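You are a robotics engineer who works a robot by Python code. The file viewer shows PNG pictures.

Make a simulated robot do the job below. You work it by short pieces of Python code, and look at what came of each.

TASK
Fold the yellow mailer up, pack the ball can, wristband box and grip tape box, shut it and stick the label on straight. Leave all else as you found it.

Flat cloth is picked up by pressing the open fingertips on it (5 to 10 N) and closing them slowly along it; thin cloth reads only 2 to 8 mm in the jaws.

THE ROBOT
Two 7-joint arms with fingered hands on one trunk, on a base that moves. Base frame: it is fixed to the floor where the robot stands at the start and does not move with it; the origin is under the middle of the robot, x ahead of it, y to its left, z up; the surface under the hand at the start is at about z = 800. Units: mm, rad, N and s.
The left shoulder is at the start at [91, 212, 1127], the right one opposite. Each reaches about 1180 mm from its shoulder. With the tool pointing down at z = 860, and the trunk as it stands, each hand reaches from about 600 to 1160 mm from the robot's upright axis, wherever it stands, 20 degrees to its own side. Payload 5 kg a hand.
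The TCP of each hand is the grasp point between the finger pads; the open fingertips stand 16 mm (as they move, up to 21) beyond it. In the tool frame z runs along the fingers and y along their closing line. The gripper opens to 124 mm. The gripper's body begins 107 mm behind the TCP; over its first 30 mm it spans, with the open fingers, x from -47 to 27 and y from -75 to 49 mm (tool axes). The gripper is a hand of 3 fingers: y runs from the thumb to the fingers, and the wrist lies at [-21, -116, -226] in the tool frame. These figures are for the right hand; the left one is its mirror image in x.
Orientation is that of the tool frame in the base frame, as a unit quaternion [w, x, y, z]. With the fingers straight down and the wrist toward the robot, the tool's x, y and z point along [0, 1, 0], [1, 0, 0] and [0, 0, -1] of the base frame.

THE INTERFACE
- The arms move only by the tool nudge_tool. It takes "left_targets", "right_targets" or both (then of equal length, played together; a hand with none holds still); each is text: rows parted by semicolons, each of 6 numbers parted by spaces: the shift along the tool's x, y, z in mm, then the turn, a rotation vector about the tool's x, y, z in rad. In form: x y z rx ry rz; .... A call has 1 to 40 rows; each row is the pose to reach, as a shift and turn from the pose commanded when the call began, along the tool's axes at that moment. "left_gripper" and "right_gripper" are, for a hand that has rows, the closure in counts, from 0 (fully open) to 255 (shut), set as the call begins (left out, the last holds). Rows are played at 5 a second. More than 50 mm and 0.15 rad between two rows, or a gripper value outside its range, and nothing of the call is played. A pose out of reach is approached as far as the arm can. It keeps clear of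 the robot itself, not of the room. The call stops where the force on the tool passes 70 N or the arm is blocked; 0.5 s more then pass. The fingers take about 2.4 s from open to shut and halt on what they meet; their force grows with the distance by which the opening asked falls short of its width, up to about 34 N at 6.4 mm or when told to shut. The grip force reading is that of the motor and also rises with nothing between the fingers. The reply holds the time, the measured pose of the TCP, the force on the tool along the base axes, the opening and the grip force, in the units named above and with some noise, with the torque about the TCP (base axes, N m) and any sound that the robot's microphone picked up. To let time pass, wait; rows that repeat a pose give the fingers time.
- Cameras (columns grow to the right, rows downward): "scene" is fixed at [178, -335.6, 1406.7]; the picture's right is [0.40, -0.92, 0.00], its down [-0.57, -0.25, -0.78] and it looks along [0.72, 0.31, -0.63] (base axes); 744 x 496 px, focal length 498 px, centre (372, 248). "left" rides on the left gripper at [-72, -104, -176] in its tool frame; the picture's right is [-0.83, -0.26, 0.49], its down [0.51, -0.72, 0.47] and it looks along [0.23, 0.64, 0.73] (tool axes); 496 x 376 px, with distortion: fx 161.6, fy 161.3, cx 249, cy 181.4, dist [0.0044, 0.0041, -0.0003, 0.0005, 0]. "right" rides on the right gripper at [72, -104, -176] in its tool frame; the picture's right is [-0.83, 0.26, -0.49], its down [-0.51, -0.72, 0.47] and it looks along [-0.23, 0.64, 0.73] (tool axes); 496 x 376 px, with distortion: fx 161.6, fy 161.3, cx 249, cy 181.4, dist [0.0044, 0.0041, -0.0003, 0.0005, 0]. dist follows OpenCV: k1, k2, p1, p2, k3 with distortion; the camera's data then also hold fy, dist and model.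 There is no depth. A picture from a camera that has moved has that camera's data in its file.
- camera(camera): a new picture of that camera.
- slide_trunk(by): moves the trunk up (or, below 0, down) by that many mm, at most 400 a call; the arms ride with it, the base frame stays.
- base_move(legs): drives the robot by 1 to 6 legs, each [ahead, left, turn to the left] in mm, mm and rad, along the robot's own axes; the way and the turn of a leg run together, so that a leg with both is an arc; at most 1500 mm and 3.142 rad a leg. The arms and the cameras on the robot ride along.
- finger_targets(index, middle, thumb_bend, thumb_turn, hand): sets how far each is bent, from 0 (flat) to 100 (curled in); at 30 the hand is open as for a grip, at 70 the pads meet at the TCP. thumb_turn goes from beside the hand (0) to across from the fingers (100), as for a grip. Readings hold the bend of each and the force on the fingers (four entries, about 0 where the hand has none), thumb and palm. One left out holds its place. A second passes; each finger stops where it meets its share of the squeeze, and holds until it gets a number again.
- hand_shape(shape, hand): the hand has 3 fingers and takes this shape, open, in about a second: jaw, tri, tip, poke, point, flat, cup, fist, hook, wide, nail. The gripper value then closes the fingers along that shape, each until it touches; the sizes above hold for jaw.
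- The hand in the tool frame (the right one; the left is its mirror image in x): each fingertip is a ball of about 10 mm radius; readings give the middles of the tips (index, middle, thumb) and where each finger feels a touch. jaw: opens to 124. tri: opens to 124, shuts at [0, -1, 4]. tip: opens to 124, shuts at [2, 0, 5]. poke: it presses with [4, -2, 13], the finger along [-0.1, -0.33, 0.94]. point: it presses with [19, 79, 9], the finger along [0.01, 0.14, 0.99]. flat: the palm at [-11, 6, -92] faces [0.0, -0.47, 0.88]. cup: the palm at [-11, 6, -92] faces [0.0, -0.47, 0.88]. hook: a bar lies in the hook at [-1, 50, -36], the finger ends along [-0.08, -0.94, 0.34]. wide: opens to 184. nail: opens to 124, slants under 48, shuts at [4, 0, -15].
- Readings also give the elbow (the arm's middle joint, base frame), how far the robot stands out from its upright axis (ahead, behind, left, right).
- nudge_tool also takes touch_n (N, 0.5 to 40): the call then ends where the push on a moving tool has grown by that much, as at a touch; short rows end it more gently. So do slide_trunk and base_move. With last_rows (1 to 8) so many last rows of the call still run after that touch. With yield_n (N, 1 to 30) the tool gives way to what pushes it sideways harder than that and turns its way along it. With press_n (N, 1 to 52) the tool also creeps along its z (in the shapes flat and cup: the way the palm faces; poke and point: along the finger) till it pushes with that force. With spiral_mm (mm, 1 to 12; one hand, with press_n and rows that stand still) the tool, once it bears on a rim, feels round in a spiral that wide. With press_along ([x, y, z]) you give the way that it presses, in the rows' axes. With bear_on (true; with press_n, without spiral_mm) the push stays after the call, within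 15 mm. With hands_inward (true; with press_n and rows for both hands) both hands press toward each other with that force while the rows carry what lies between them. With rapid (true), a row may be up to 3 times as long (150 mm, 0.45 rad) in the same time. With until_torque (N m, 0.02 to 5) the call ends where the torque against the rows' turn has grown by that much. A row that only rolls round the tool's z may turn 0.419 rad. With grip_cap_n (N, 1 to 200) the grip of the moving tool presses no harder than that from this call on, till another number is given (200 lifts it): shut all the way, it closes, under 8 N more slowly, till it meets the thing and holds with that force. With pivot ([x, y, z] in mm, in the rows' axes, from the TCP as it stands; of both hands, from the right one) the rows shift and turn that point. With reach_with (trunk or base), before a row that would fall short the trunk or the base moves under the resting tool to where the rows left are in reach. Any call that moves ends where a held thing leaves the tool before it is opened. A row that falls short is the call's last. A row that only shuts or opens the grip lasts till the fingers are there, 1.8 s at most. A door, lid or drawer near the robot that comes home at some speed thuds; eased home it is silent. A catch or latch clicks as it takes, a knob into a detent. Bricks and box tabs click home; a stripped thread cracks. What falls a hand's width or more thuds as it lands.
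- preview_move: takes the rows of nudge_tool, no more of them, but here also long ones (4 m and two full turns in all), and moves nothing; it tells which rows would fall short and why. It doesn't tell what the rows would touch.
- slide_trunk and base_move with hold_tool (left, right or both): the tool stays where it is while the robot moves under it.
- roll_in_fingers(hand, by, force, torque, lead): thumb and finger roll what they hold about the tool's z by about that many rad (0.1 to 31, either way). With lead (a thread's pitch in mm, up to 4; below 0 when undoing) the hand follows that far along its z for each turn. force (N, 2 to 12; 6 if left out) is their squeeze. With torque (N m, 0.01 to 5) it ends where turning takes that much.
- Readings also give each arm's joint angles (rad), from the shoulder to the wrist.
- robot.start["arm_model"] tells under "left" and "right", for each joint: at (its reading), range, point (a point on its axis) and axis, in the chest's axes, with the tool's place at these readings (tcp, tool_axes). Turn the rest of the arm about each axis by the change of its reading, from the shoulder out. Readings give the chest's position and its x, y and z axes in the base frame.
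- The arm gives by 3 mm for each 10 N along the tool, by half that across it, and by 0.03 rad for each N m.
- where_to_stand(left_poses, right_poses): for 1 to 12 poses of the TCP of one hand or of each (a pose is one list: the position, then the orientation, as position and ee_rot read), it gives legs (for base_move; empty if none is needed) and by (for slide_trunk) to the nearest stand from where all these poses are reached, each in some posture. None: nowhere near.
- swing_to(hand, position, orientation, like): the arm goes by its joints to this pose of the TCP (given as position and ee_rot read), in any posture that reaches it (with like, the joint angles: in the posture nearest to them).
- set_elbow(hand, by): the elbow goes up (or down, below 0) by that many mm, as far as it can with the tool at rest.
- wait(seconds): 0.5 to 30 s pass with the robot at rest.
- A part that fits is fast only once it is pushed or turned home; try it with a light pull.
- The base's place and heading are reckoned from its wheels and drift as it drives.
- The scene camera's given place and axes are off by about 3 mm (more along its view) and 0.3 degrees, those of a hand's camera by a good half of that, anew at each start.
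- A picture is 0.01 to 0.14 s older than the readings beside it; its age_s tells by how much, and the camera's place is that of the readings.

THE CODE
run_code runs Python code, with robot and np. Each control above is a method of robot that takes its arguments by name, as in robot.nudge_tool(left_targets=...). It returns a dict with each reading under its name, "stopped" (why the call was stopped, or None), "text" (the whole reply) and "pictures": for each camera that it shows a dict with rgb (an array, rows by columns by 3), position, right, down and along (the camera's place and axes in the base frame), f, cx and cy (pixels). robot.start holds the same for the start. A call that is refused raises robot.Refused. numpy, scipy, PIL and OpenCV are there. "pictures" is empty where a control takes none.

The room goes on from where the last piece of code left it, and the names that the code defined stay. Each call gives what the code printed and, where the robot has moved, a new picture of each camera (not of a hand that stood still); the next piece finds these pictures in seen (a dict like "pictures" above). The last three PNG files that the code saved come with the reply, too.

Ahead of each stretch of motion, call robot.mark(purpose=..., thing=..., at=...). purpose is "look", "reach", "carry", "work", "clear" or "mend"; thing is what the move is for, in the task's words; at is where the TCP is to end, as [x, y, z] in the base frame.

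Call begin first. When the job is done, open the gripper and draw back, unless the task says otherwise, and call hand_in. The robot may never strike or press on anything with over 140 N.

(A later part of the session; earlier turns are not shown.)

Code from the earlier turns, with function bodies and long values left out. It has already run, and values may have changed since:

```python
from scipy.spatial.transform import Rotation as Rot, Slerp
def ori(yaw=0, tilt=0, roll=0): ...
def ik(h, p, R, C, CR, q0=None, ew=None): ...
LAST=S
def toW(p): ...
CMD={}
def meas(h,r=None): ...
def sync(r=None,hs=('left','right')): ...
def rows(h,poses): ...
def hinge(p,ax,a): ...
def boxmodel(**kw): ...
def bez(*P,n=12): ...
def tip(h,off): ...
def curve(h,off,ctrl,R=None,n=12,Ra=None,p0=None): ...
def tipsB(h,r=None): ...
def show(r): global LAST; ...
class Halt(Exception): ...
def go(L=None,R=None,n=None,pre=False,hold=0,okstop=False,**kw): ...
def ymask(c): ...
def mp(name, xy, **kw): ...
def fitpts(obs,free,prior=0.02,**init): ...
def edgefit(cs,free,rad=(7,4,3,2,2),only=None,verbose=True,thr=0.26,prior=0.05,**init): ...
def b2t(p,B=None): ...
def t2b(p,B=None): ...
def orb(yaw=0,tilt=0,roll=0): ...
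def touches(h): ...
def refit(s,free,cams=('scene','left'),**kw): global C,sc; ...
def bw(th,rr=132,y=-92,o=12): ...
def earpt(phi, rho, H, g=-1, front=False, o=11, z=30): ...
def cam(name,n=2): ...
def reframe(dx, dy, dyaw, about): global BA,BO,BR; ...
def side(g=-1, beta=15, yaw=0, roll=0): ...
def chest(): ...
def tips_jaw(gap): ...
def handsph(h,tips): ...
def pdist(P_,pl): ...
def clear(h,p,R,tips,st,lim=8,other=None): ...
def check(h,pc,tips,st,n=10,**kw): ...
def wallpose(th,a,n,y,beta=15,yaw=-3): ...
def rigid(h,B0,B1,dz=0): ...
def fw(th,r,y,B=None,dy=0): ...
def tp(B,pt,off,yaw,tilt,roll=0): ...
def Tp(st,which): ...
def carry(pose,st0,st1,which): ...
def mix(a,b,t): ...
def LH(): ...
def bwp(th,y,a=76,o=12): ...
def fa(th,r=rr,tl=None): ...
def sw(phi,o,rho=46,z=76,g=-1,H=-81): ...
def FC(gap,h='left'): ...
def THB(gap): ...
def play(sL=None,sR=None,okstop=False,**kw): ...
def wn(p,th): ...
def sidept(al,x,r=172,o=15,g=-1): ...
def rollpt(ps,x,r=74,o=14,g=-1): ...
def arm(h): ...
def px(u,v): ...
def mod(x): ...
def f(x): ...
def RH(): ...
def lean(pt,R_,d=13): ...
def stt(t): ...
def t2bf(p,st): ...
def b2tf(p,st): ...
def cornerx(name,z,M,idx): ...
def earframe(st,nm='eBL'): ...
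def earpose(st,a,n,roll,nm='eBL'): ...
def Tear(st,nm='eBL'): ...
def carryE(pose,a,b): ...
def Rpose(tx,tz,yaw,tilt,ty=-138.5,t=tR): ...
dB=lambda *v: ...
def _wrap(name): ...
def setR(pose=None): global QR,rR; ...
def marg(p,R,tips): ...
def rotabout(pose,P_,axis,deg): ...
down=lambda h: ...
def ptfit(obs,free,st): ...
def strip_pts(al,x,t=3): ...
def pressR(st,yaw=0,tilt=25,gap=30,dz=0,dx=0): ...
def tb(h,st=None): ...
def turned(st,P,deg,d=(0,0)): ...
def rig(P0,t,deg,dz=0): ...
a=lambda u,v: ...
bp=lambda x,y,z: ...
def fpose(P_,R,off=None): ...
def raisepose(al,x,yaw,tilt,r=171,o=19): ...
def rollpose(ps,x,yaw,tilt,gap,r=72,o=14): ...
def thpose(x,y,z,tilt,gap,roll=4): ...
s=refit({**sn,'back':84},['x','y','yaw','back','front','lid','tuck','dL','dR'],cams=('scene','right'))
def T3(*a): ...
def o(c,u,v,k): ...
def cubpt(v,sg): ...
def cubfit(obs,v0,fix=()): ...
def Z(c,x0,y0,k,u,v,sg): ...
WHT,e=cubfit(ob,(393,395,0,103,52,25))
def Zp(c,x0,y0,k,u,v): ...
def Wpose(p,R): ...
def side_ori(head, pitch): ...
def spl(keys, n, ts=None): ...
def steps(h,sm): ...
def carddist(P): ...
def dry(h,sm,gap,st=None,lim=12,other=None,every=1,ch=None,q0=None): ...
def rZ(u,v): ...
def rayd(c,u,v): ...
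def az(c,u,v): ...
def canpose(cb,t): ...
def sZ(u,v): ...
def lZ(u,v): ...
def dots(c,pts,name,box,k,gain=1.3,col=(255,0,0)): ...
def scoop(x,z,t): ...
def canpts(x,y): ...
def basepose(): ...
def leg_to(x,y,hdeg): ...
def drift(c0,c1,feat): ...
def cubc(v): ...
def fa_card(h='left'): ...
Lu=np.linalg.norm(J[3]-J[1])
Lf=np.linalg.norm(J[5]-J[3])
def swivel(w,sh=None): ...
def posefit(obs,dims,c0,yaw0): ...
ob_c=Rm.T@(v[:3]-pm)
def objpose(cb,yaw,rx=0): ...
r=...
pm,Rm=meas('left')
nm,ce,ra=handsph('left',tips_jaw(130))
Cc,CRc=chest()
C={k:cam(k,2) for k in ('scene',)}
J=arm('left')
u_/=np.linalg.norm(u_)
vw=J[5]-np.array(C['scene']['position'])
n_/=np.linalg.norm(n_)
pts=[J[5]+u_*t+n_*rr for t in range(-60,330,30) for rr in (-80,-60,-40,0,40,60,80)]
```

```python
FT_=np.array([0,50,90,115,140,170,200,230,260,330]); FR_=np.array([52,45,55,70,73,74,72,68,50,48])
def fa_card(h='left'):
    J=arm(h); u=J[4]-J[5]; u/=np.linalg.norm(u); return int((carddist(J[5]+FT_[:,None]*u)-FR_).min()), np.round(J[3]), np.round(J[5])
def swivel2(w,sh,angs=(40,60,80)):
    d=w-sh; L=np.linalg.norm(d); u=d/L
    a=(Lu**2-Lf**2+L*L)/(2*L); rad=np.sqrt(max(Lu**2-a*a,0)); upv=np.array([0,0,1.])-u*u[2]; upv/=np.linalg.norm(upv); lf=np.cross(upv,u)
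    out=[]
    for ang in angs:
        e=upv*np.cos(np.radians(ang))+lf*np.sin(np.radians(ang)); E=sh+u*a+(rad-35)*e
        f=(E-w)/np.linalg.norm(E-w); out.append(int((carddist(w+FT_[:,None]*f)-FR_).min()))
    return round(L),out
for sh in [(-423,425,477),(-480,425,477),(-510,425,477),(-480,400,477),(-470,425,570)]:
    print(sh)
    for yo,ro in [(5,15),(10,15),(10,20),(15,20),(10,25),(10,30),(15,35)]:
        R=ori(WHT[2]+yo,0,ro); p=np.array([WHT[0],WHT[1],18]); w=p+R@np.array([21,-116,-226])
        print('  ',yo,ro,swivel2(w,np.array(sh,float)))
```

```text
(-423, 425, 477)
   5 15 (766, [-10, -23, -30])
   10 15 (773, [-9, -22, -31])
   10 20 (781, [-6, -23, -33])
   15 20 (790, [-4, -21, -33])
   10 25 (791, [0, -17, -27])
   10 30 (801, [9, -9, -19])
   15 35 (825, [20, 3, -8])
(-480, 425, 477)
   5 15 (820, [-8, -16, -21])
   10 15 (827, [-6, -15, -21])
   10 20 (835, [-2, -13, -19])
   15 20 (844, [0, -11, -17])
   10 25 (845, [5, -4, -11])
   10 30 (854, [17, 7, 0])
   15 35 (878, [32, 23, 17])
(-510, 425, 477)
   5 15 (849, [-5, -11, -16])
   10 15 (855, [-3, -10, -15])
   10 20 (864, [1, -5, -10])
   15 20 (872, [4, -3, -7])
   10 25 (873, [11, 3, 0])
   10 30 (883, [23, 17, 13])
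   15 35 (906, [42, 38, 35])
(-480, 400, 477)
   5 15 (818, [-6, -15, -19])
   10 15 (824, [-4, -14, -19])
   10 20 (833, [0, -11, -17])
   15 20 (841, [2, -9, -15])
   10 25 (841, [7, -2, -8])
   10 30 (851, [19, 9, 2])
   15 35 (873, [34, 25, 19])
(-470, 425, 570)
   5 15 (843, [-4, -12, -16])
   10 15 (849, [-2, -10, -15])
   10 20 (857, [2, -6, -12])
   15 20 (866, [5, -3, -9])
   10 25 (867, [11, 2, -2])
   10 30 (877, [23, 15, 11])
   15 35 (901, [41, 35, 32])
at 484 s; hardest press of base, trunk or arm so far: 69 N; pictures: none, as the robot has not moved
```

```python
tj=tips_jaw(30)*[-1,1,1]; print(tj)
nm,ce,ra=handsph('left',tips_jaw(30))
res=[]
for yw in (0,15,30,45,60):
  for tl in (-15,-5,5,15,25):
    for ro in (20,30,40,50):
        R=ori(yw,tl,ro); tz=(tj@R.T)[:,2]; k=int(tz.argmin()); mg=np.sort(tz)[1]-tz.min()
        p=np.array([408,403,30.])-R@tj[k]; w=p+R@np.array([21,-116,-226])
        L,cl=swivel2(w,np.array([-423,425,477.]))
        W=p+ce@R.T; low=min((W[:,2]-ra)[[i for i,n in enumerate(nm) if n in('cam','ring','wrist','palm')]])
        if L<900 and mg>4: res.append((min(cl),yw,tl,ro,k,round(mg),L,cl,int(low)))
res.sort(reverse=True)
for x in res[:25]: print(x)
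```

```text
[[ -8.5        25.          8.4448346]
 [ 16.         25.          8.4448346]
 [ -0.        -25.          6.4448346]]
(61, 45, 25, 40, 2, 15, 898, [75, 66, 61], 61)
(58, 30, 25, 50, 2, 14, 884, [77, 66, 58], 32)
(53, 30, 15, 50, 2, 5, 889, [70, 59, 53], 49)
(43, 30, -5, 50, 0, 12, 874, [67, 52, 43], 89)
(40, 30, -15, 50, 0, 18, 891, [60, 48, 40], 88)
(35, 45, -5, 40, 0, 11, 890, [56, 44, 35], 103)
(30, 30, 25, 40, 2, 15, 847, [58, 42, 30], 61)
(29, 15, 25, 50, 2, 14, 830, [59, 42, 29], 32)
(28, 45, 25, 30, 2, 16, 859, [54, 39, 28], 87)
(27, 15, 15, 50, 2, 5, 837, [55, 39, 27], 49)
(26, 15, -5, 50, 0, 12, 823, [57, 38, 26], 89)
(25, 60, 25, 20, 2, 17, 867, [50, 35, 25], 109)
(23, 60, -5, 30, 0, 10, 894, [45, 33, 23], 113)
(23, 30, 15, 40, 2, 6, 855, [49, 34, 23], 79)
(22, 15, -15, 50, 0, 18, 845, [53, 34, 22], 88)
(18, 30, -5, 40, 0, 11, 846, [51, 32, 18], 103)
(17, 0, -5, 50, 0, 12, 775, [46, 28, 17], 89)
(16, 45, 15, 30, 2, 7, 864, [40, 26, 16], 107)
(15, 30, -15, 40, 0, 15, 868, [44, 28, 15], 101)
(13, 15, 25, 40, 2, 15, 797, [44, 25, 13], 61)
(13, 0, 25, 50, 2, 14, 780, [42, 25, 13], 32)
(13, 0, -15, 50, 0, 18, 800, [44, 25, 13], 88)
(12, 30, 25, 30, 2, 16, 811, [42, 24, 12], 87)
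(12, 0, 15, 50, 2, 5, 788, [41, 24, 12], 49)
(10, 45, -5, 30, 0, 10, 856, [43, 25, 10], 113)
at 484 s; hardest press of base, trunk or arm so far: 69 N; pictures: none, as the robot has not moved
```

```python
for d_ in [(400,280),(400,250),(400,220),(360,280),(360,250),(330,270),(330,240),(300,270)]:
    R=ori(6.7,0,5); w=np.array([*d_,19])+R@np.array([21,-116,-226]); print(d_,swivel2(w,np.array([-423,425,477.])))
Rd=ori(42,22,40); THd=tj[2]
pd0=np.array([408,402,19.5+10.5])-Rd@THd
p0,R0_=CMD['left']
keys=[(p0,R0_),(p0+[0,0,12],R0_),(p0+[0,0,120],R0_),(np.array([-55,-20,195.]),ori(-64,0,8)),(np.array([-30,95,250.]),ori(-22,0,13)),(np.array([62,225,270.]),ori(0,2,18)),(np.array([270,300,200.]),ori(25,14,32)),(pd0+[-15,-12,55],Rd)]
sL=[(p0,R0_)]*2+spl(keys,33,ts=[0,1,3.8,7.5,13.5,18.5,26,32]); print(steps('left',sL))
def dry(h,sm,gap,st=None,lim=12,other=None,every=1,ch=None,q0=None):
    st=st or s; Cc,CRc=ch or chest(); q=np.array(LAST[h+'_joint angles']) if q0 is None else q0
    nm,ce,ra=handsph(h,tips_jaw(gap))
    for i,(p,R) in enumerate(sm):
        q,e,J=ik(h,p,R,Cc,CRc,q)
        if i%every and i!=len(sm)-1: continue
        W=p+ce@R.T; cd=carddist(W)-ra; fd=min(swivel2(J[5],J[1])[1]) if h=='left' else 99
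        print(i,np.round(p),'e%.1f'%e,'q',np.round(q,1),'card %s %d fa %d'%(nm[int(cd.argmin())],cd.min(),fd) if min(cd.min(),fd)<70 else '','wz %d'%J[5][2],clear(h,p,R,tips_jaw(gap),st,lim=lim,other=other))
    return q
dry('left',sL,112,every=2,lim=18)
print(robot.preview_move(left_targets=rows('left',sL))['text'])
```

```text
(400, 280) (761, [39, 21, 10])
(400, 250) (768, [60, 40, 26])
(400, 220) (775, [81, 60, 44])
(360, 280) (724, [54, 38, 28])
(360, 250) (731, [73, 55, 42])
(330, 270) (699, [74, 58, 48])
(330, 240) (706, [92, 73, 60])
(300, 270) (671, [91, 75, 65])
(np.float64(45.9), 0.121)
0 [-63. -54.  25.] e0.0 q [ 2.   0.4 -2.1  2.   0.7 -0.5  0.8]  wz 250 ['base:idxT 4', 'front:idxM 9', 'table:idxT 7']
2 [-63. -54.  36.] e0.0 q [ 2.1  0.4 -2.1  2.   0.8 -0.6  0.8]  wz 262 ['base:idxT 15', 'front:th 14']
4 [-63. -54. 113.] e0.0 q [ 2.2  0.4 -2.1  2.1  0.9 -0.5  0.8]  wz 339 []
6 [-62. -50. 163.] e0.0 q [ 2.3  0.4 -2.1  2.1  0.9 -0.7  0.9]  wz 389 []
8 [-57. -29. 187.] e0.0 q [ 2.3  0.4 -2.   2.2  0.9 -0.9  1.2]  wz 413 []
10 [-51.  -3. 209.] e0.0 q [ 2.3  0.4 -2.   2.3  0.9 -1.1  1.4]  wz 435 []
12 [-45.  33. 228.] e0.0 q [ 2.4  0.4 -2.   2.3  1.  -1.3  1.6]  wz 454 []
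14 [-36.  75. 244.] e0.0 q [ 2.4  0.5 -2.   2.4  1.1 -1.4  1.7]  wz 469 []
16 [-19. 122. 256.] e0.0 q [ 2.4  0.5 -2.   2.4  1.1 -1.5  1.8]  wz 479 []
18 [ 17. 179. 266.] e0.0 q [ 2.5  0.6 -2.1  2.4  1.1 -1.6  1.8]  wz 486 []
20 [ 60. 224. 270.] e0.0 q [ 2.5  0.7 -2.1  2.3  1.2 -1.6  1.8]  wz 486 []
22 [108. 248. 263.] e0.0 q [ 2.5  0.7 -2.2  2.2  1.1 -1.7  1.8]  wz 471 []
24 [164. 265. 246.] e0.0 q [ 2.4  0.6 -2.2  2.   1.1 -1.7  1.8]  wz 441 []
26 [222. 281. 222.] e0.0 q [ 2.4  0.6 -2.2  1.9  1.1 -1.7  1.8]  wz 404 []
28 [275. 302. 198.] e0.0 q [ 2.3  0.5 -2.3  1.7  1.1 -1.8  1.8]  wz 365 []
30 [323. 331. 170.] e0.0 q [ 2.2  0.5 -2.3  1.5  1.1 -1.8  1.7]  wz 325 []
32 [368. 364. 137.] e0.0 q [ 2.1  0.4 -2.3  1.2  1.1 -1.7  1.7]  wz 279 []
34 [412. 401.  99.] e0.0 q [ 2.   0.3 -2.4  0.9  1.1 -1.7  1.6] card palm 167 fa 51 wz 228 []
every row is in reach
left fingertips at the last pose, as now bent (base frame): [[1308.0, 31.0, 911.0], [1298.0, 47.0, 926.0], [1203.0, 3.0, 874.0]]
at 484 s; hardest press of base, trunk or arm so far: 69 N; pictures: scene
```

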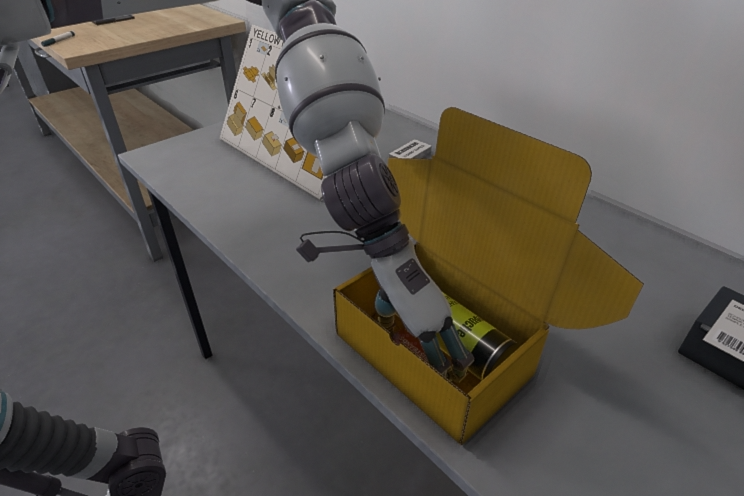

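```python
tj=tips_jaw(112)*[-1,1,1]; THd=tj[2]; print(THd)
nm,ce,ra=handsph('left',tips_jaw(112))
for yw,tl,ro in [(42,22,40),(35,22,42),(30,25,42),(30,20,45),(35,28,38),(30,30,40),(25,25,45)]:
    R=ori(yw,tl,ro); p=np.array([405,402,30.])-R@THd; w=p+R@np.array([21,-116,-226]); W=p+ce@R.T
    lows=sorted(zip((W[:,2]-ra).round(),nm))[:4]
    print(yw,tl,ro,swivel2(w,np.array([-423,425,477.])),lows,'maxx',(W[:,0]+ra).max().round())
```

```text
[ -0.         -66.           4.49681561]
42 22 40 (901, [50, 43, 38]) [(np.float64(20.0), 'thT'), (np.float64(38.0), 'th'), (np.float64(61.0), 'th'), (np.float64(62.0), 'idxT')] maxx 529.0
35 22 42 (888, [48, 38, 31]) [(np.float64(20.0), 'thT'), (np.float64(37.0), 'th'), (np.float64(60.0), 'th'), (np.float64(62.0), 'idxT')] maxx 535.0
30 25 42 (870, [48, 33, 24]) [(np.float64(20.0), 'thT'), (np.float64(37.0), 'th'), (np.float64(59.0), 'th'), (np.float64(69.0), 'idxT')] maxx 534.0
30 20 45 (886, [50, 39, 32]) [(np.float64(20.0), 'thT'), (np.float64(36.0), 'th'), (np.float64(58.0), 'idxT'), (np.float64(58.0), 'th')] maxx 541.0
35 28 38 (868, [46, 32, 23]) [(np.float64(20.0), 'thT'), (np.float64(38.0), 'th'), (np.float64(62.0), 'th'), (np.float64(75.0), 'idxT')] maxx 526.0
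30 30 40 (858, [48, 33, 22]) [(np.float64(20.0), 'thT'), (np.float64(37.0), 'th'), (np.float64(60.0), 'th'), (np.float64(71.0), 'cam')] maxx 526.0
25 25 45 (865, [50, 35, 25]) [(np.float64(20.0), 'thT'), (np.float64(36.0), 'th'), (np.float64(57.0), 'th'), (np.float64(63.0), 'cam')] maxx 536.0
at 484 s; hardest press of base, trunk or arm so far: 69 N; pictures: none, as the robot has not moved
```

```python
Rd=ori(38,24,45); pd0=np.array([405,402,30.])-Rd@THd
print(swivel2(pd0+Rd@np.array([21,-116,-226]),np.array([-423,425,477.])))
keys=[(p0,R0_),(p0+[0,0,12],R0_),(p0+[0,0,120],R0_),(np.array([-55,-20,195.]),ori(-64,0,8)),(np.array([-30,95,250.]),ori(-22,0,13)),(np.array([62,225,270.]),ori(0,2,18)),(np.array([280,305,205.]),ori(24,15,34)),(pd0+[-10,-12,50],Rd)]
sL=[(p0,R0_)]*2+spl(keys,33,ts=[0,1,3.8,7.5,13.5,18.5,26,32]); print(steps('left',sL))
dry('left',sL[24:],112,every=2,lim=18)
robot.mark(purpose='reach',thing='grip tape box',at=toW(pd0).tolist())
r=play(sL,None,left_gripper=99)
print(fa_card())
C={k:cam(k,2) for k in ('scene','left')}
dots(C['left'],cubc(WHT),'z1.png',(0,0,496,376),3,gain=1.3,col=(255,0,0))
```

```text
(906, [62, 56, 53])
(np.float64(45.9), 0.121)
0 [167. 267. 248.] e0.0 q [ 2.5  0.6 -2.3  2.   1.2 -1.7  1.8]  wz 440 []
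2 [228. 284. 226.] e0.0 q [ 2.4  0.5 -2.3  1.9  1.1 -1.7  1.8]  wz 403 []
4 [285. 308. 203.] e0.0 q [ 2.4  0.5 -2.4  1.6  1.1 -1.7  1.8]  wz 363 []
6 [339. 340. 177.] e0.0 q [ 2.3  0.4 -2.4  1.4  1.1 -1.7  1.7]  wz 322 []
8 [392. 379. 145.] e0.0 q [ 2.1  0.4 -2.5  1.1  1.1 -1.7  1.6] card thT 140 fa 69 wz 274 []
10 [443. 424. 110.] e0.0 q [ 2.   0.3 -2.5  0.7  1.1 -1.6  1.5] card ring 176 fa 48 wz 222 []
t=492.6 stop=None
 left: B[445.6 423.3 107.9] F[-0.4  0.  -0.8] gap 110.3 g 0.0 elb[ 54. 405. 418.] ff[0.1, 0.0, 0.1, 0.0, 0.0, 0.0] tips[[497, 461, 127], [481, 470, 141], [396, 387, 79]]
 right: B[-230.7 -458.5  222.9] F[-0.1  0.1 -0.4] gap 30.9 g 0.0 elb[-768. -367.  654.] ff[0.0, 0.1, 0.0, 0.0, 0.1, 0.0] tips[[-205, -456, 231], [-211, -481, 232], [-251, -452, 206]]
(43, array([ 54., 405., 416.]), array([394., 201., 219.]))
at 493 s; hardest press of base, trunk or arm so far: 69 N; pictures: scene, left, z1.png
```

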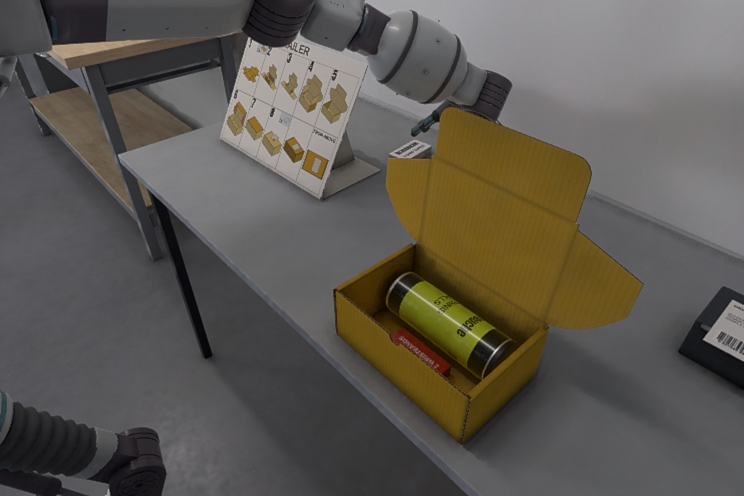

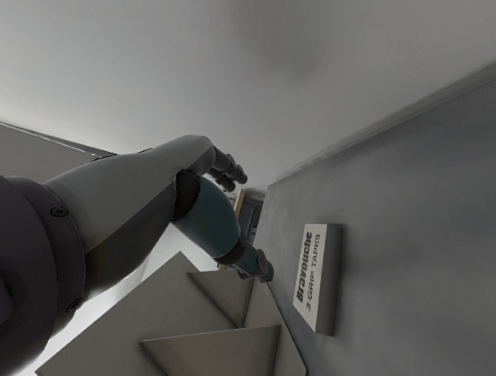

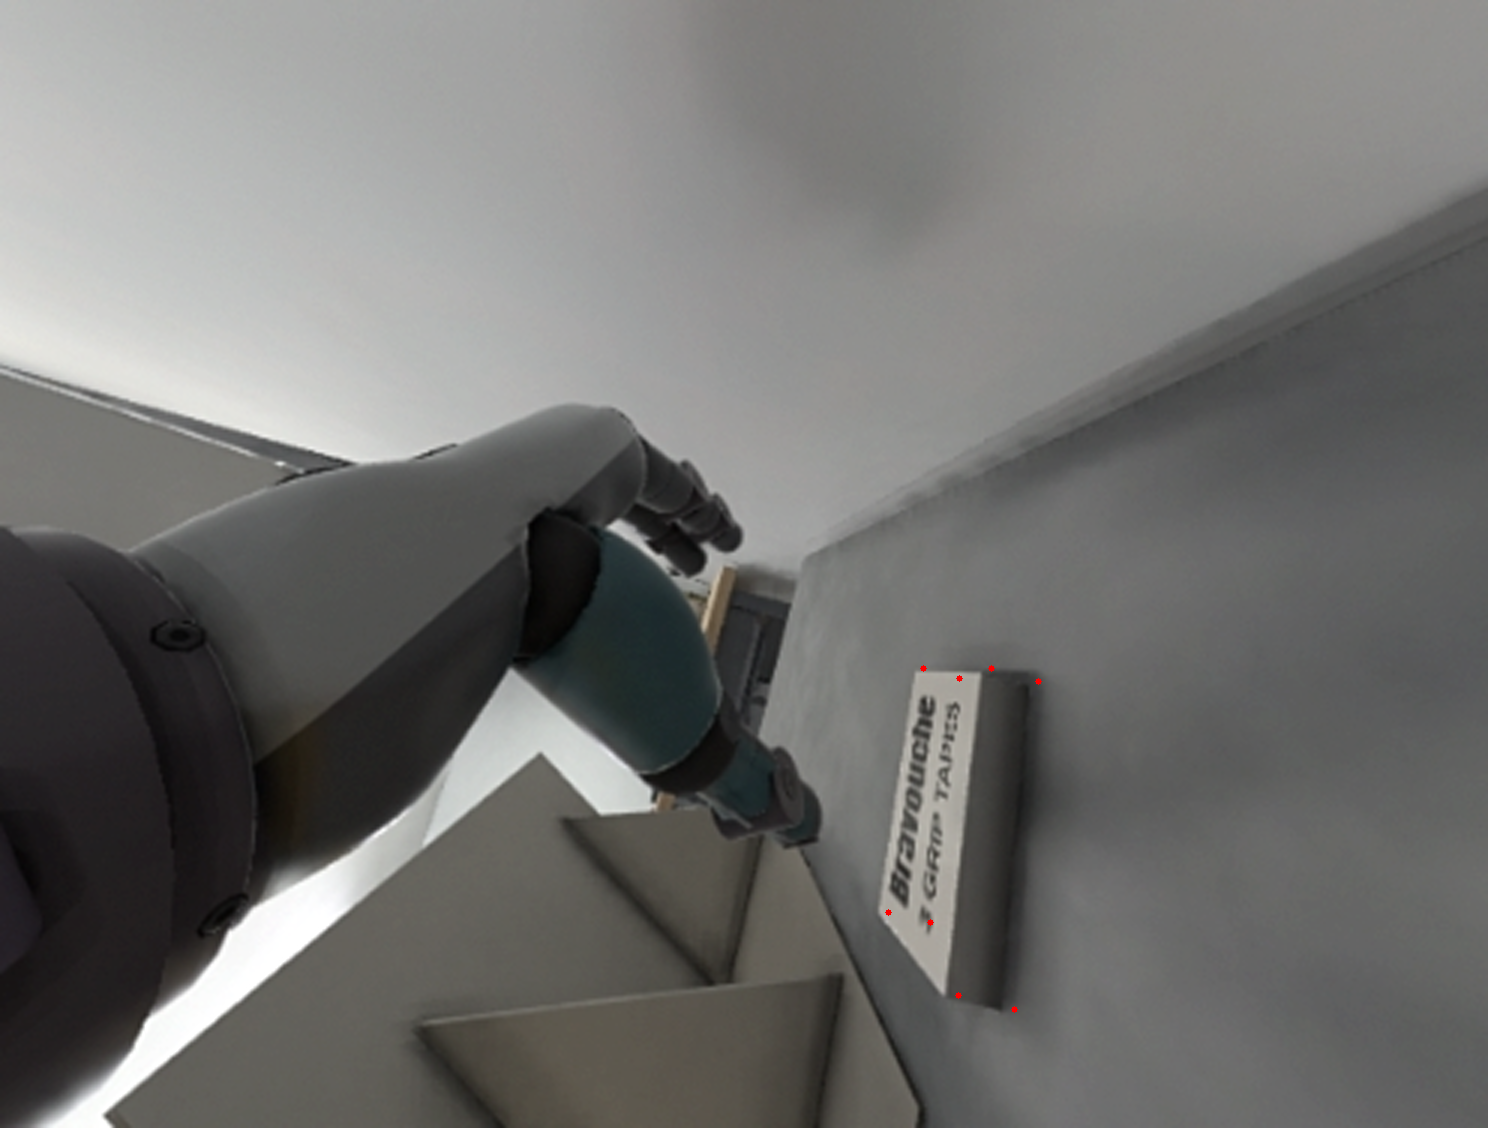

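```python
c=C['left']
obl=[Z(c,0,0,3,917,672,(1,1,1)),Z(c,0,0,3,981,674,(1,-1,1)),Z(c,0,0,3,945,994,(-1,-1,1)),Z(c,0,0,3,880,912,(-1,1,1)),Z(c,0,0,3,1029,686,(1,-1,0)),Z(c,0,0,3,1003,1008,(-1,-1,0))]
v,e=cubfit(obl,WHT); print(np.round(v,1),e)
v2,e=cubfit(obl,WHT,fix=(3,4,5)); print(np.round(v2,1),e)
```

```text
[405.1 414.4   6.2 106.1  54.8  20.3] [-0.2 -0.1 -0.1 -0.1  0.1  0.1  0.2  0.   0.1  0.2 -0.1 -0. ]
[404.8 415.    6.4 105.5  55.   19.3] [ 0.1  0.4  0.4  0.5  0.9 -0.2  0.8 -0.1 -0.3  0.6 -0.3 -0.6]
at 493 s; hardest press of base, trunk or arm so far: 69 N; pictures: none, as the robot has not moved
```

```python
WHT=np.array([405,414,6.2,106,55,20.])
th=tipsB('left')[2]; p,R=CMD['left']
d=np.array([401,403,40])-th
r=play(spl([CMD['left'],(p+d,R)],2),None)
th=tipsB('left')[2]; p,R=CMD['left']; print(th,fa_card())
d=np.array([401,403,25])-th
r=play(spl([CMD['left'],(p+d,R)],4),None,okstop=True,touch_n=2)
print(tipsB('left')[2],touches('left'),fa_card())
```

```text
t=493.6 stop=None
 left: B[448.3 438.7  69.3] F[ 0.5 -0.2  0. ] gap 110.3 g 0.1 elb[ 46. 396. 383.] ff[0.0, 0.1, 0.0, 0.0, 0.0, 0.0] tips[[500, 476, 89], [484, 485, 102], [399, 403, 40]]
 right: B[-231.3 -458.7  221.8] F[ 1.1 -0.7  0.6] gap 30.9 g 0.2 elb[-763. -369.  658.] ff[0.0, 0.0, 0.1, 0.1, 0.0, 0.0] tips[[-206, -456, 230], [-211, -481, 231], [-252, -452, 205]]
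[398.92471044 402.57459402  40.18600366] (28, array([ 48., 395., 383.]), array([398., 215., 181.]))
t=494.9 stop=stopped in row 4 (left hand): the force on the tool changed by as much as was asked; the commanded pose now lies on the row's line, as far along as the tool got
 left: B[448.1 440.7  61.3] F[-0.4  0.   0.7] gap 114.0 g 0.0 elb[ 46. 394. 374.] ff[0.1, 0.0, 0.0, 0.0, 0.9, 0.1] tips[[500, 478, 81], [484, 487, 94], [398, 406, 31]]
 right: B[-229.7 -457.8  221.6] F[ 0.8 -0.2  0.7] gap 30.9 g 0.1 elb[-763. -369.  658.] ff[0.1, 0.0, 0.0, 0.1, 0.0, 0.0] tips[[-204, -455, 229], [-210, -480, 231], [-250, -451, 205]]
   left_touch [None, None, [-4.0, -78.7, 11.1]]
   stopped in row 4 (left hand) the force on the tool changed by as much as was asked; the commanded pose now lies on the row's line, as far along as the tool got
  off by left [-2.2  0.6  5.5]
[397.85179434 406.32298342  31.22093682] [None, None, [392.0, 403.0, 20.0]] (24, array([ 45., 395., 373.]), array([399., 218., 175.]))
at 495 s; hardest press of base, trunk or arm so far: 69 N; pictures: scene, left
```

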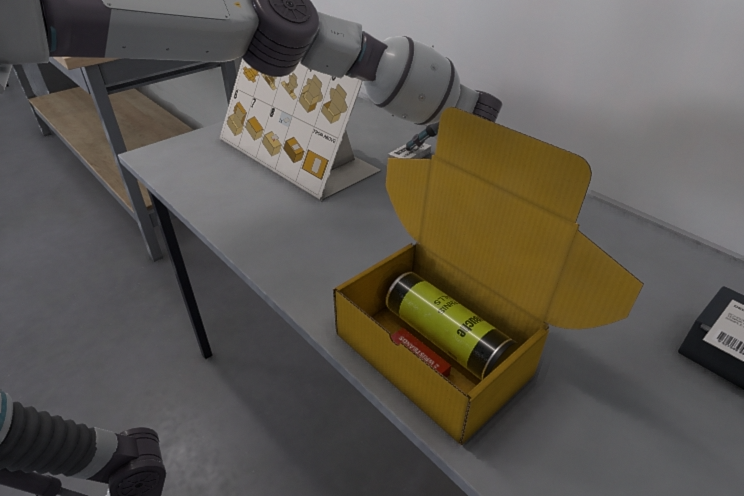

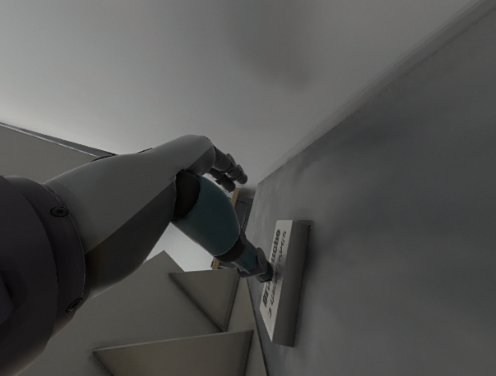

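```python
p,R=CMD['left']; J=arm('left')
print([swivel2(J[5]+t*np.array([-85,-140,0]),J[1]) for t in (0,0.1,0.2,0.4,0.7,1)])
robot.mark(purpose='work',thing='grip tape box',at=toW(p+[-85,-140,0]).tolist())
ts_=[0,0.02,0.1,0.22,0.36,0.5,0.64,0.78,0.9,1.0]
sL=[(p+np.array([-85*t**1.3,-140*t,0]),R) for t in ts_]
r=play(sL,None,okstop=True,press_n=3,press_along=list(down('left')))
print(tipsB('left')[2],touches('left'),fa_card())
```

```text
[(900, [55, 48, 43]), (895, [65, 56, 51]), (891, [75, 65, 59]), (884, [97, 85, 77]), (875, [131, 116, 105]), (869, [166, 148, 136])]
t=497.4 stop=None
 left: B[363.3 300.5  55.2] F[-0.2 -0.1  0.8] gap 111.8 g 0.1 elb[ 46. 357. 374.] ff[0.0, 0.0, 0.1, 0.0, 0.0, 0.1] tips[[415, 338, 75], [399, 347, 88], [315, 265, 26]]
 right: B[-229.8 -458.3  221.5] F[-0.4  0.2  0.1] gap 30.9 g 0.0 elb[-763. -369.  658.] ff[0.1, 0.0, 0.1, 0.0, 0.0, 0.0] tips[[-204, -456, 229], [-210, -481, 230], [-250, -452, 204]]
  off by left [ 0.2 -0.2 -6.1]
[314.53479759 265.28651856  26.43729621] [] (118, array([ 42., 360., 377.]), array([312.,  78., 168.]))
at 497 s; hardest press of base, trunk or arm so far: 69 N; pictures: scene, left
```

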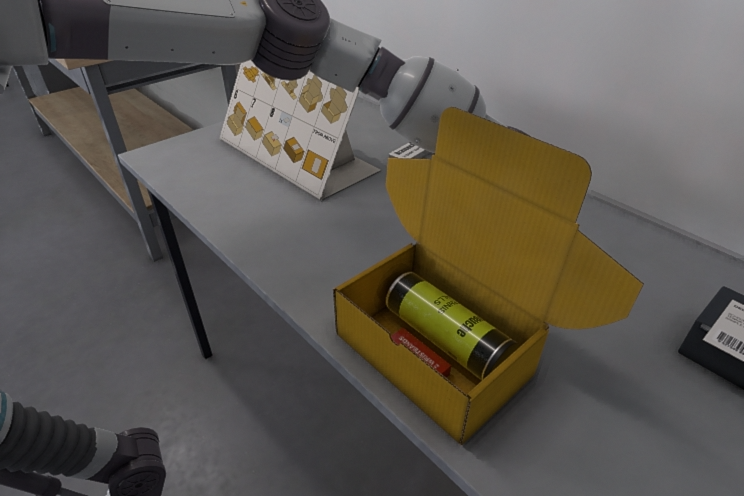

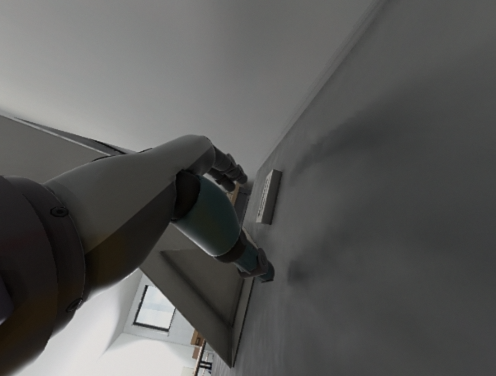

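```python
C={k:cam(k,2) for k in ('scene','left')}
dots(C['left'],cubc(WHT),'z1.png',(220,150,310,250),10,gain=1.3,col=(255,0,0))
def swivel2(w,sh,angs=(40,55,70)):
    d=w-sh; L=np.linalg.norm(d); u=d/L
    a=(Lu**2-Lf**2+L*L)/(2*L); rad=np.sqrt(max(Lu**2-a*a,0)); upv=np.array([0,0,1.])-u*u[2]; upv/=np.linalg.norm(upv); lf=np.cross(upv,u)
    out=[]
    for ang in angs:
        e=upv*np.cos(np.radians(ang))+lf*np.sin(np.radians(ang)); E=sh+u*a+(rad+32)*e
        f=(E-w)/np.linalg.norm(E-w); out.append(int((carddist(w+FT_[:,None]*f)-FR_).min()))
    return round(L),out
J=arm('left'); print(swivel2(np.array([399,218,175.]),J[1]),swivel2(J[5],J[1]))
tj=tips_jaw(130)*[-1,1,1]; nm,ce,ra=handsph('left',tips_jaw(130)); res=[]
for yw in (20,30,40,50,60,70,80):
  for tl in (-10,-5,0,5,8):
    for ro in (15,25,35,45):
        R=ori(yw,tl,ro); p=np.array([400,402,30.])-R@tj[0]; w=p+R@np.array([21,-116,-226])
        L,cl=swivel2(w,J[1]); W=p+ce@R.T; tz=(p+tj@R.T)
        low=min((W[:,2]-ra)[[i for i,n in enumerate(nm) if n in('cam','ring','wrist','palm')]])
        if L<900 and tz[2,2]>17: res.append((min(cl),yw,tl,ro,L,cl,int(low),np.round(tz[2]).tolist(),int((carddist(W)-ra).min())))
res.sort(reverse=True)
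for x in res[:22]: print(x)
```

```text
(899, [40, 27, 17]) (869, [151, 131, 115])
(62, 50, 5, 45, 889, [93, 75, 62], 75, [300.0, 290.0, 24.0], 178)
(55, 50, 0, 45, 889, [87, 70, 55], 91, [300.0, 290.0, 37.0], 173)
(53, 60, 5, 35, 890, [86, 69, 53], 98, [320.0, 275.0, 23.0], 180)
(49, 50, -5, 45, 890, [82, 65, 49], 96, [301.0, 291.0, 50.0], 168)
(47, 40, 5, 45, 848, [85, 64, 47], 75, [282.0, 309.0, 24.0], 154)
(46, 70, 5, 25, 887, [80, 63, 46], 107, [342.0, 263.0, 22.0], 171)
(46, 60, 0, 35, 888, [80, 63, 46], 103, [320.0, 275.0, 37.0], 178)
(45, 50, -10, 45, 893, [77, 61, 45], 101, [302.0, 293.0, 63.0], 163)
(42, 80, 5, 15, 882, [77, 59, 42], 112, [366.0, 256.0, 21.0], 163)
(42, 40, 0, 45, 850, [82, 60, 42], 91, [282.0, 309.0, 37.0], 149)
(41, 60, -5, 35, 889, [75, 57, 41], 108, [321.0, 276.0, 50.0], 177)
(41, 50, 5, 35, 851, [81, 59, 41], 98, [299.0, 291.0, 23.0], 169)
(39, 70, 0, 25, 883, [75, 56, 39], 112, [342.0, 263.0, 35.0], 168)
(38, 40, -5, 45, 853, [79, 57, 38], 96, [283.0, 310.0, 50.0], 144)
(38, 30, 5, 45, 807, [79, 56, 38], 75, [268.0, 331.0, 24.0], 131)
(37, 60, -10, 35, 890, [71, 53, 37], 112, [322.0, 278.0, 62.0], 171)
(35, 60, 5, 25, 850, [78, 55, 35], 107, [319.0, 276.0, 22.0], 160)
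(35, 50, 0, 35, 852, [77, 55, 35], 103, [299.0, 291.0, 37.0], 166)
(34, 80, 0, 15, 875, [73, 53, 34], 118, [366.0, 256.0, 34.0], 159)
(34, 70, -5, 25, 881, [71, 52, 34], 117, [343.0, 264.0, 48.0], 166)
(34, 40, -10, 45, 859, [76, 54, 34], 101, [285.0, 311.0, 63.0], 139)
(34, 30, 0, 45, 811, [76, 54, 34], 91, [268.0, 331.0, 37.0], 126)
at 497 s; hardest press of base, trunk or arm so far: 69 N; pictures: z1.png
```

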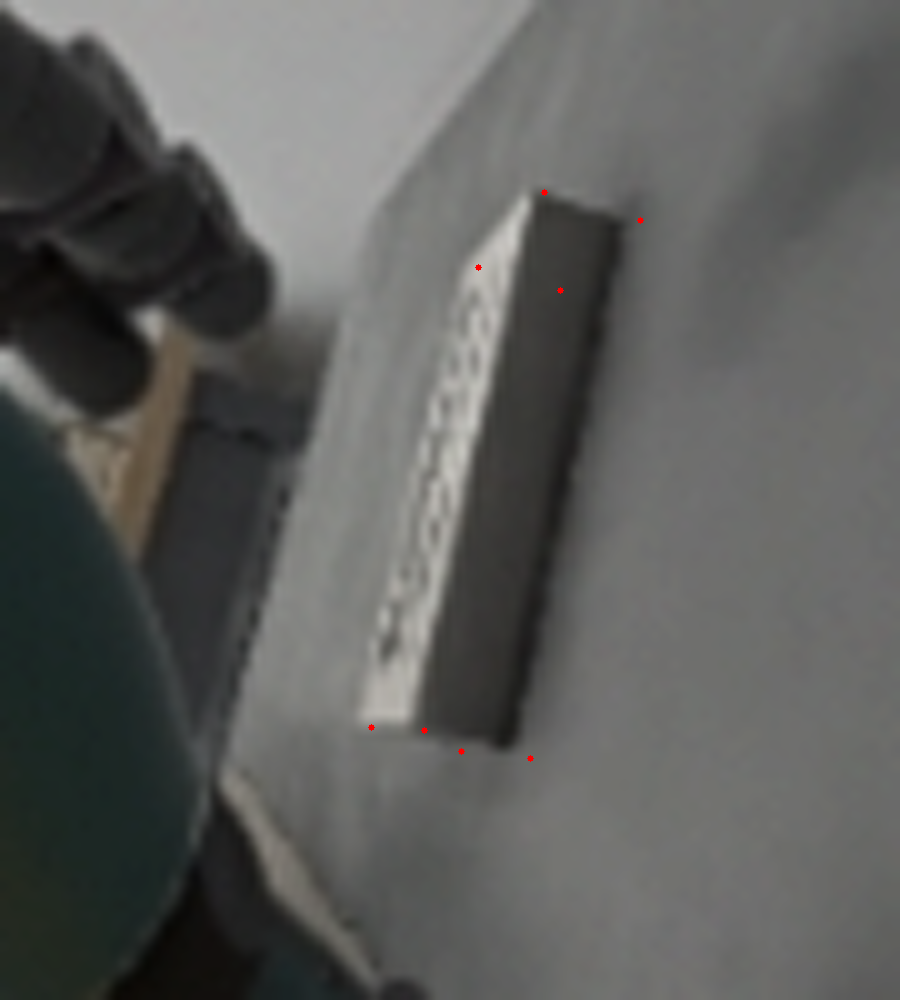

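```python
Ri=ori(50,3,43); IDX=tj[0]
pi0=np.array([401,406,30.])-Ri@IDX
print(swivel2(pi0+Ri@np.array([21,-116,-226]),J[1]))
p0,R0_=CMD['left']; print(p0,meas('left')[0],pi0)
sync(LAST); p0,R0_=CMD['left']
sL=spl([(p0,R0_),((p0+pi0)/2+[0,0,28],Slerp([0,1],Rot.from_matrix([R0_,Ri]))(0.55).as_matrix()),(pi0+[0,0,14],Ri)],5,ts=[0,1,2]); print(steps('left',sL))
for p,R in sL: print(np.round(p+tj@R.T).tolist())
robot.mark(purpose='mend',thing='grip tape box',at=toW(pi0).tolist())
r=play(sL,None,left_gripper=76)
it=tipsB('left')[0]; p,R=CMD['left']; print(it,fa_card())
d=np.array([401,406,24])-it
r=play(spl([CMD['left'],(p+d,R)],4),None,okstop=True,touch_n=3)
print(tipsB('left')[0],touches('left'),fa_card())
```

```text
(881, [84, 66, 50])
[363.26381042 300.52286598  55.2       ] [363.26381042 300.52286598  55.2       ] [349.30504897 351.06876245  33.92532052]
(np.float64(18.5), 0.092)
[[419.0, 355.0, 84.0], [403.0, 365.0, 100.0], [307.0, 265.0, 41.0]]
[[415.0, 369.0, 83.0], [399.0, 379.0, 100.0], [305.0, 271.0, 52.0]]
[[410.0, 382.0, 77.0], [395.0, 392.0, 94.0], [303.0, 278.0, 57.0]]
[[406.0, 394.0, 64.0], [391.0, 405.0, 81.0], [302.0, 286.0, 54.0]]
[[401.0, 406.0, 44.0], [387.0, 417.0, 61.0], [301.0, 294.0, 43.0]]
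t=499.6 stop=None
 left: B[347.7 352.5  49.5] F[ 0.1 -0.8 -0.1] gap 126.3 g 0.2 elb[ 47. 417. 383.] ff[0.0, 0.0, 0.0, 0.0, 0.0, 0.0] tips[[398, 407, 46], [383, 418, 62], [300, 296, 45]]
 right: B[-229.9 -458.   221.6] F[0.3 0.7 0.6] gap 30.9 g 0.0 elb[-763. -369.  658.] ff[0.0, 0.1, 0.1, 0.1, 0.0, 0.0] tips[[-204, -456, 229], [-210, -480, 231], [-251, -452, 205]]
[397.9653437  407.33079772  46.29192148] (47, array([ 48., 417., 386.]), array([374., 166., 222.]))
t=501.2 stop=stopped in row 4 (left hand): the force on the tool changed by as much as was asked; the commanded pose now lies on the row's line, as far along as the tool got
 left: B[350.7 353.1  30.7] F[-0.1 -0.5  0.7] gap 126.6 g 0.1 elb[ 46. 406. 372.] ff[1.1, 0.1, 0.1, 0.0, 0.0, 0.1] tips[[401, 407, 28], [386, 419, 43], [303, 296, 26]]
 right: B[-229.9 -457.9  221.6] F[-0.3  0.2 -0.6] gap 30.9 g 0.1 elb[-763. -369.  658.] ff[0.0, 0.0, 0.0, 0.1, 0.0, 0.0] tips[[-204, -456, 229], [-210, -480, 231], [-251, -452, 205]]
   left_touch [[-13.6, 74.7, 9.6], None, None]
   stopped in row 4 (left hand) the force on the tool changed by as much as was asked; the commanded pose now lies on the row's line, as far along as the tool got
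  off by left [-1.6  3.4  5.1]
[401.27126682 407.16527434  28.1223556 ] [[401.0, 409.0, 19.0], None, None] (46, array([ 45., 406., 373.]), array([377., 166., 204.]))
at 501 s; hardest press of base, trunk or arm so far: 69 N; pictures: scene, left
```

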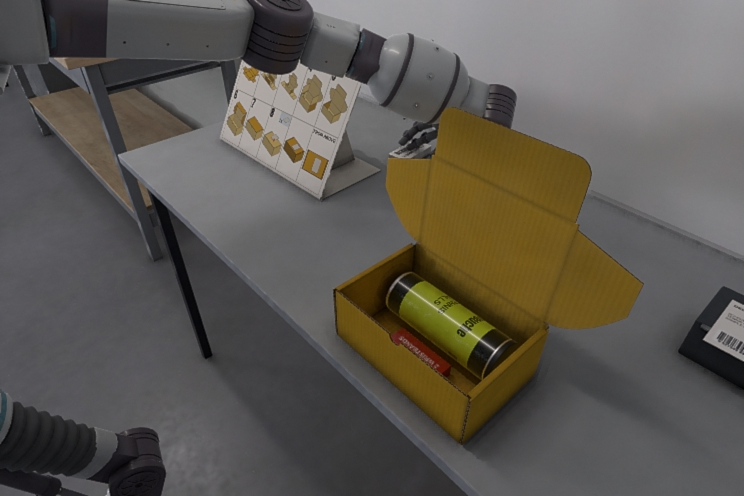

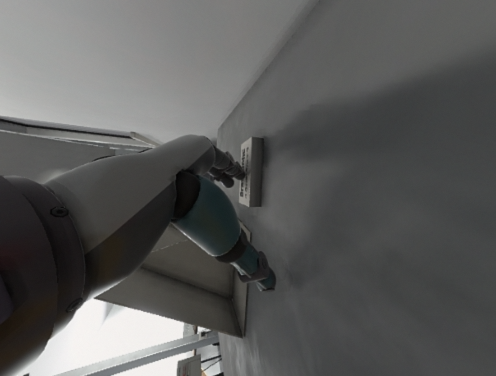

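```python
p,R=CMD['left']
robot.mark(purpose='work',thing='grip tape box',at=toW(p+[-75,-145,0]).tolist())
r=play([(p+[0,0,-2],R),(p+[-0.3,-0.5,-2],R),(p+[-1,-2,-2],R),(p+[-4,-8,-2],R),(p+[-10,-20,-2],R)],None,okstop=True,press_n=6,press_along=list(down('left')))
print(tipsB('left')[0],touches('left'))
C={k:cam(k,2) for k in ('scene','left')}
dots(C['left'],cubc(WHT),'z1.png',(200,110,300,230),8,gain=1.3,col=(255,0,0))
```

```text
t=502.7 stop=None
 left: B[341.2 332.9  29.6] F[-0.1  1.3  5.8] gap 127.5 g 0.1 elb[ 44. 396. 371.] ff[5.3, 0.1, 0.0, 0.1, 0.0, 0.1] tips[[392, 388, 27], [377, 399, 43], [293, 276, 24]]
 right: B[-231.5 -460.4  222. ] F[-0.4 -0.6  0.4] gap 30.9 g 0.0 elb[-763. -369.  658.] ff[0.0, 0.0, 0.1, 0.1, 0.0, 0.1] tips[[-206, -458, 230], [-212, -483, 231], [-252, -454, 205]]
   left_touch [[-14.0, 80.1, 8.9], None, None]
[392.36891126 388.00715164  27.45028712] [[396.0, 393.0, 19.0], None, None]
at 503 s; hardest press of base, trunk or arm so far: 69 N; pictures: scene, left, z1.png
```

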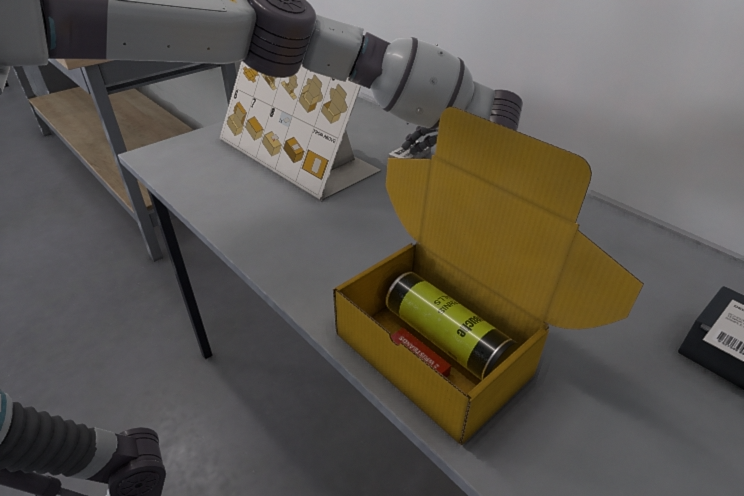

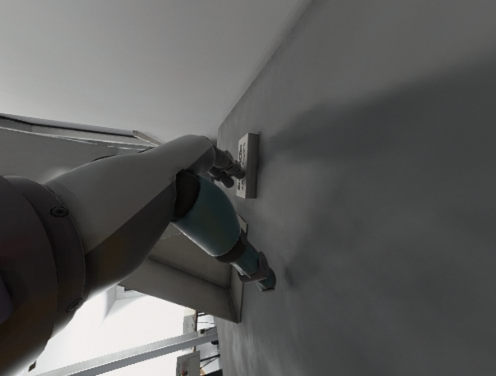

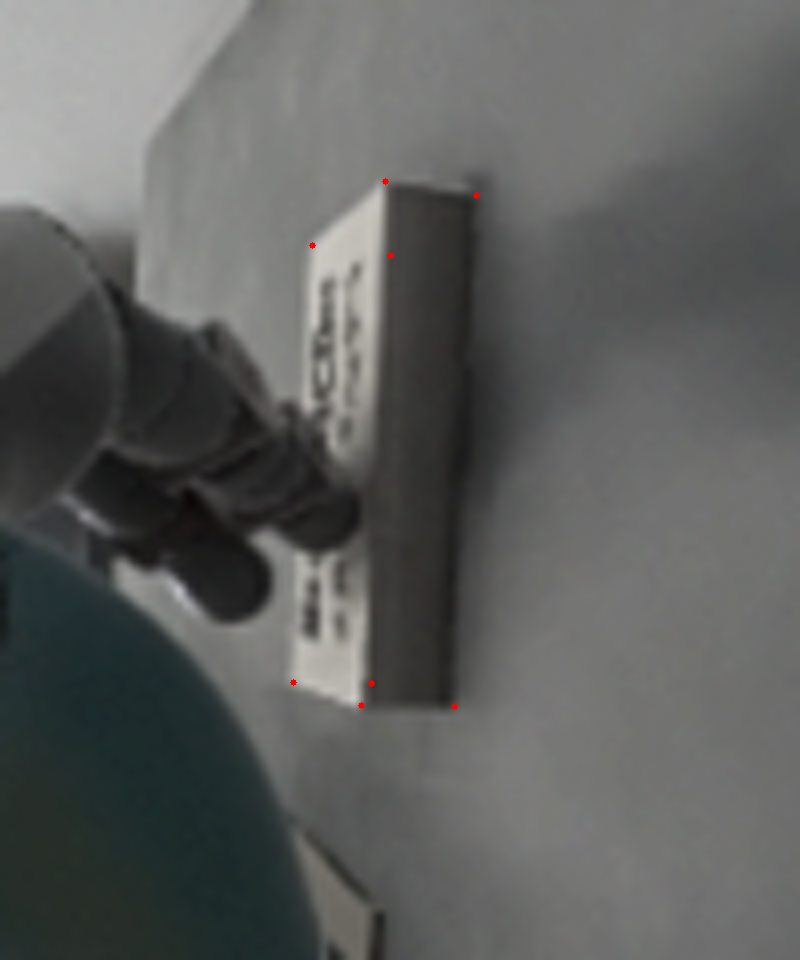

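```python
print(tips_jaw(150),tips_jaw(184))
res=[]
for gp,tjj in [(130,tips_jaw(130)*[-1,1,1]),(160,np.array([[-9.5,90,-7],[16,91,-7],[0,-90,-9]])),(184,np.array([[-10,102,-19],[16,104,-19],[0,-102,-21]]))]:
  for yw in (60,70,80,90,96):
    for tl in (-8,-3):
      for ro in (5,12,18,25):
        R=ori(yw,tl,ro); mid_=(tjj[0]+tjj[1])/2
        p=np.array([399,456,0.])-R@mid_; p[2]+=12-(p+R@tjj[0])[2]; w=p+R@np.array([21,-116,-226])
        L,cl=swivel2(w,J[1]); tz=(p+tjj@R.T)
        if L<905: res.append((min(cl),gp,yw,tl,ro,L,cl,np.round(tz[1]-tz[0]).tolist(),int(tz[2,2])))
res.sort(reverse=True)
for x in res[:30]: print(x)
```

```text
[[  8.5         85.          -4.43548387]
 [-16.          85.          -4.43548387]
 [  0.         -85.          -6.43548387]] [[   8.5         102.          -16.77419355]
 [ -16.          102.          -16.77419355]
 [   0.         -102.          -18.77419355]]
(5, 184, 90, -3, 12, 899, [34, 19, 5], [-25.0, 2.0, 5.0], 26)
(2, 184, 96, -3, 5, 896, [34, 17, 2], [-26.0, -1.0, 2.0], 25)
(2, 184, 80, -3, 18, 886, [36, 18, 2], [-24.0, 7.0, 8.0], 27)
(1, 184, 70, -3, 25, 876, [38, 19, 1], [-21.0, 10.0, 11.0], 28)
(0, 184, 90, -8, 12, 891, [32, 16, 0], [-25.0, 3.0, 5.0], 44)
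(0, 160, 90, -3, 12, 896, [32, 16, 0], [-25.0, 1.0, 5.0], 25)
(0, 160, 90, -8, 12, 889, [31, 16, 0], [-25.0, 2.0, 5.0], 40)
(0, 160, 80, -3, 18, 887, [34, 17, 0], [-24.0, 6.0, 8.0], 26)
(0, 160, 80, -8, 18, 883, [32, 16, 0], [-24.0, 6.0, 8.0], 41)
(0, 160, 70, -3, 25, 880, [36, 18, 0], [-21.0, 9.0, 11.0], 27)
(0, 130, 96, -8, 12, 902, [27, 14, 0], [-24.0, -2.0, 5.0], 36)
(0, 130, 90, -8, 12, 887, [28, 14, 0], [-24.0, 1.0, 5.0], 36)
(-1, 184, 80, -8, 18, 881, [33, 17, -1], [-24.0, 7.0, 8.0], 45)
(-1, 184, 70, -8, 25, 874, [34, 17, -1], [-21.0, 11.0, 11.0], 46)
(-1, 160, 70, -8, 25, 878, [33, 16, -1], [-21.0, 10.0, 11.0], 42)
(-1, 130, 80, -8, 18, 884, [29, 14, -1], [-23.0, 5.0, 7.0], 37)
(-2, 184, 96, -8, 5, 885, [31, 15, -2], [-26.0, -0.0, 2.0], 43)
(-2, 160, 96, -3, 5, 890, [32, 15, -2], [-25.0, -2.0, 2.0], 24)
(-2, 160, 96, -8, 5, 880, [30, 14, -2], [-25.0, -1.0, 2.0], 39)
(-2, 130, 70, -3, 25, 884, [32, 15, -2], [-21.0, 8.0, 10.0], 25)
(-2, 130, 70, -8, 25, 884, [30, 14, -2], [-20.0, 9.0, 10.0], 38)
(-3, 184, 90, -3, 5, 875, [33, 15, -3], [-26.0, 2.0, 2.0], 25)
(-3, 184, 80, -3, 12, 865, [33, 15, -3], [-25.0, 7.0, 5.0], 26)
(-3, 130, 96, -8, 5, 876, [29, 13, -3], [-24.0, -2.0, 2.0], 35)
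(-3, 130, 90, -3, 12, 894, [29, 13, -3], [-24.0, 0.0, 5.0], 23)
(-3, 130, 80, -3, 18, 888, [30, 14, -3], [-23.0, 4.0, 8.0], 24)
(-4, 184, 70, -3, 18, 851, [33, 13, -4], [-22.0, 11.0, 8.0], 27)
(-4, 184, 60, -3, 25, 840, [34, 13, -4], [-19.0, 14.0, 11.0], 28)
(-4, 160, 90, -3, 5, 871, [31, 13, -4], [-25.0, 1.0, 2.0], 24)
(-4, 160, 80, -3, 12, 864, [31, 13, -4], [-24.0, 6.0, 5.0], 25)
at 503 s; hardest press of base, trunk or arm so far: 69 N; pictures: none, as the robot has not moved
```

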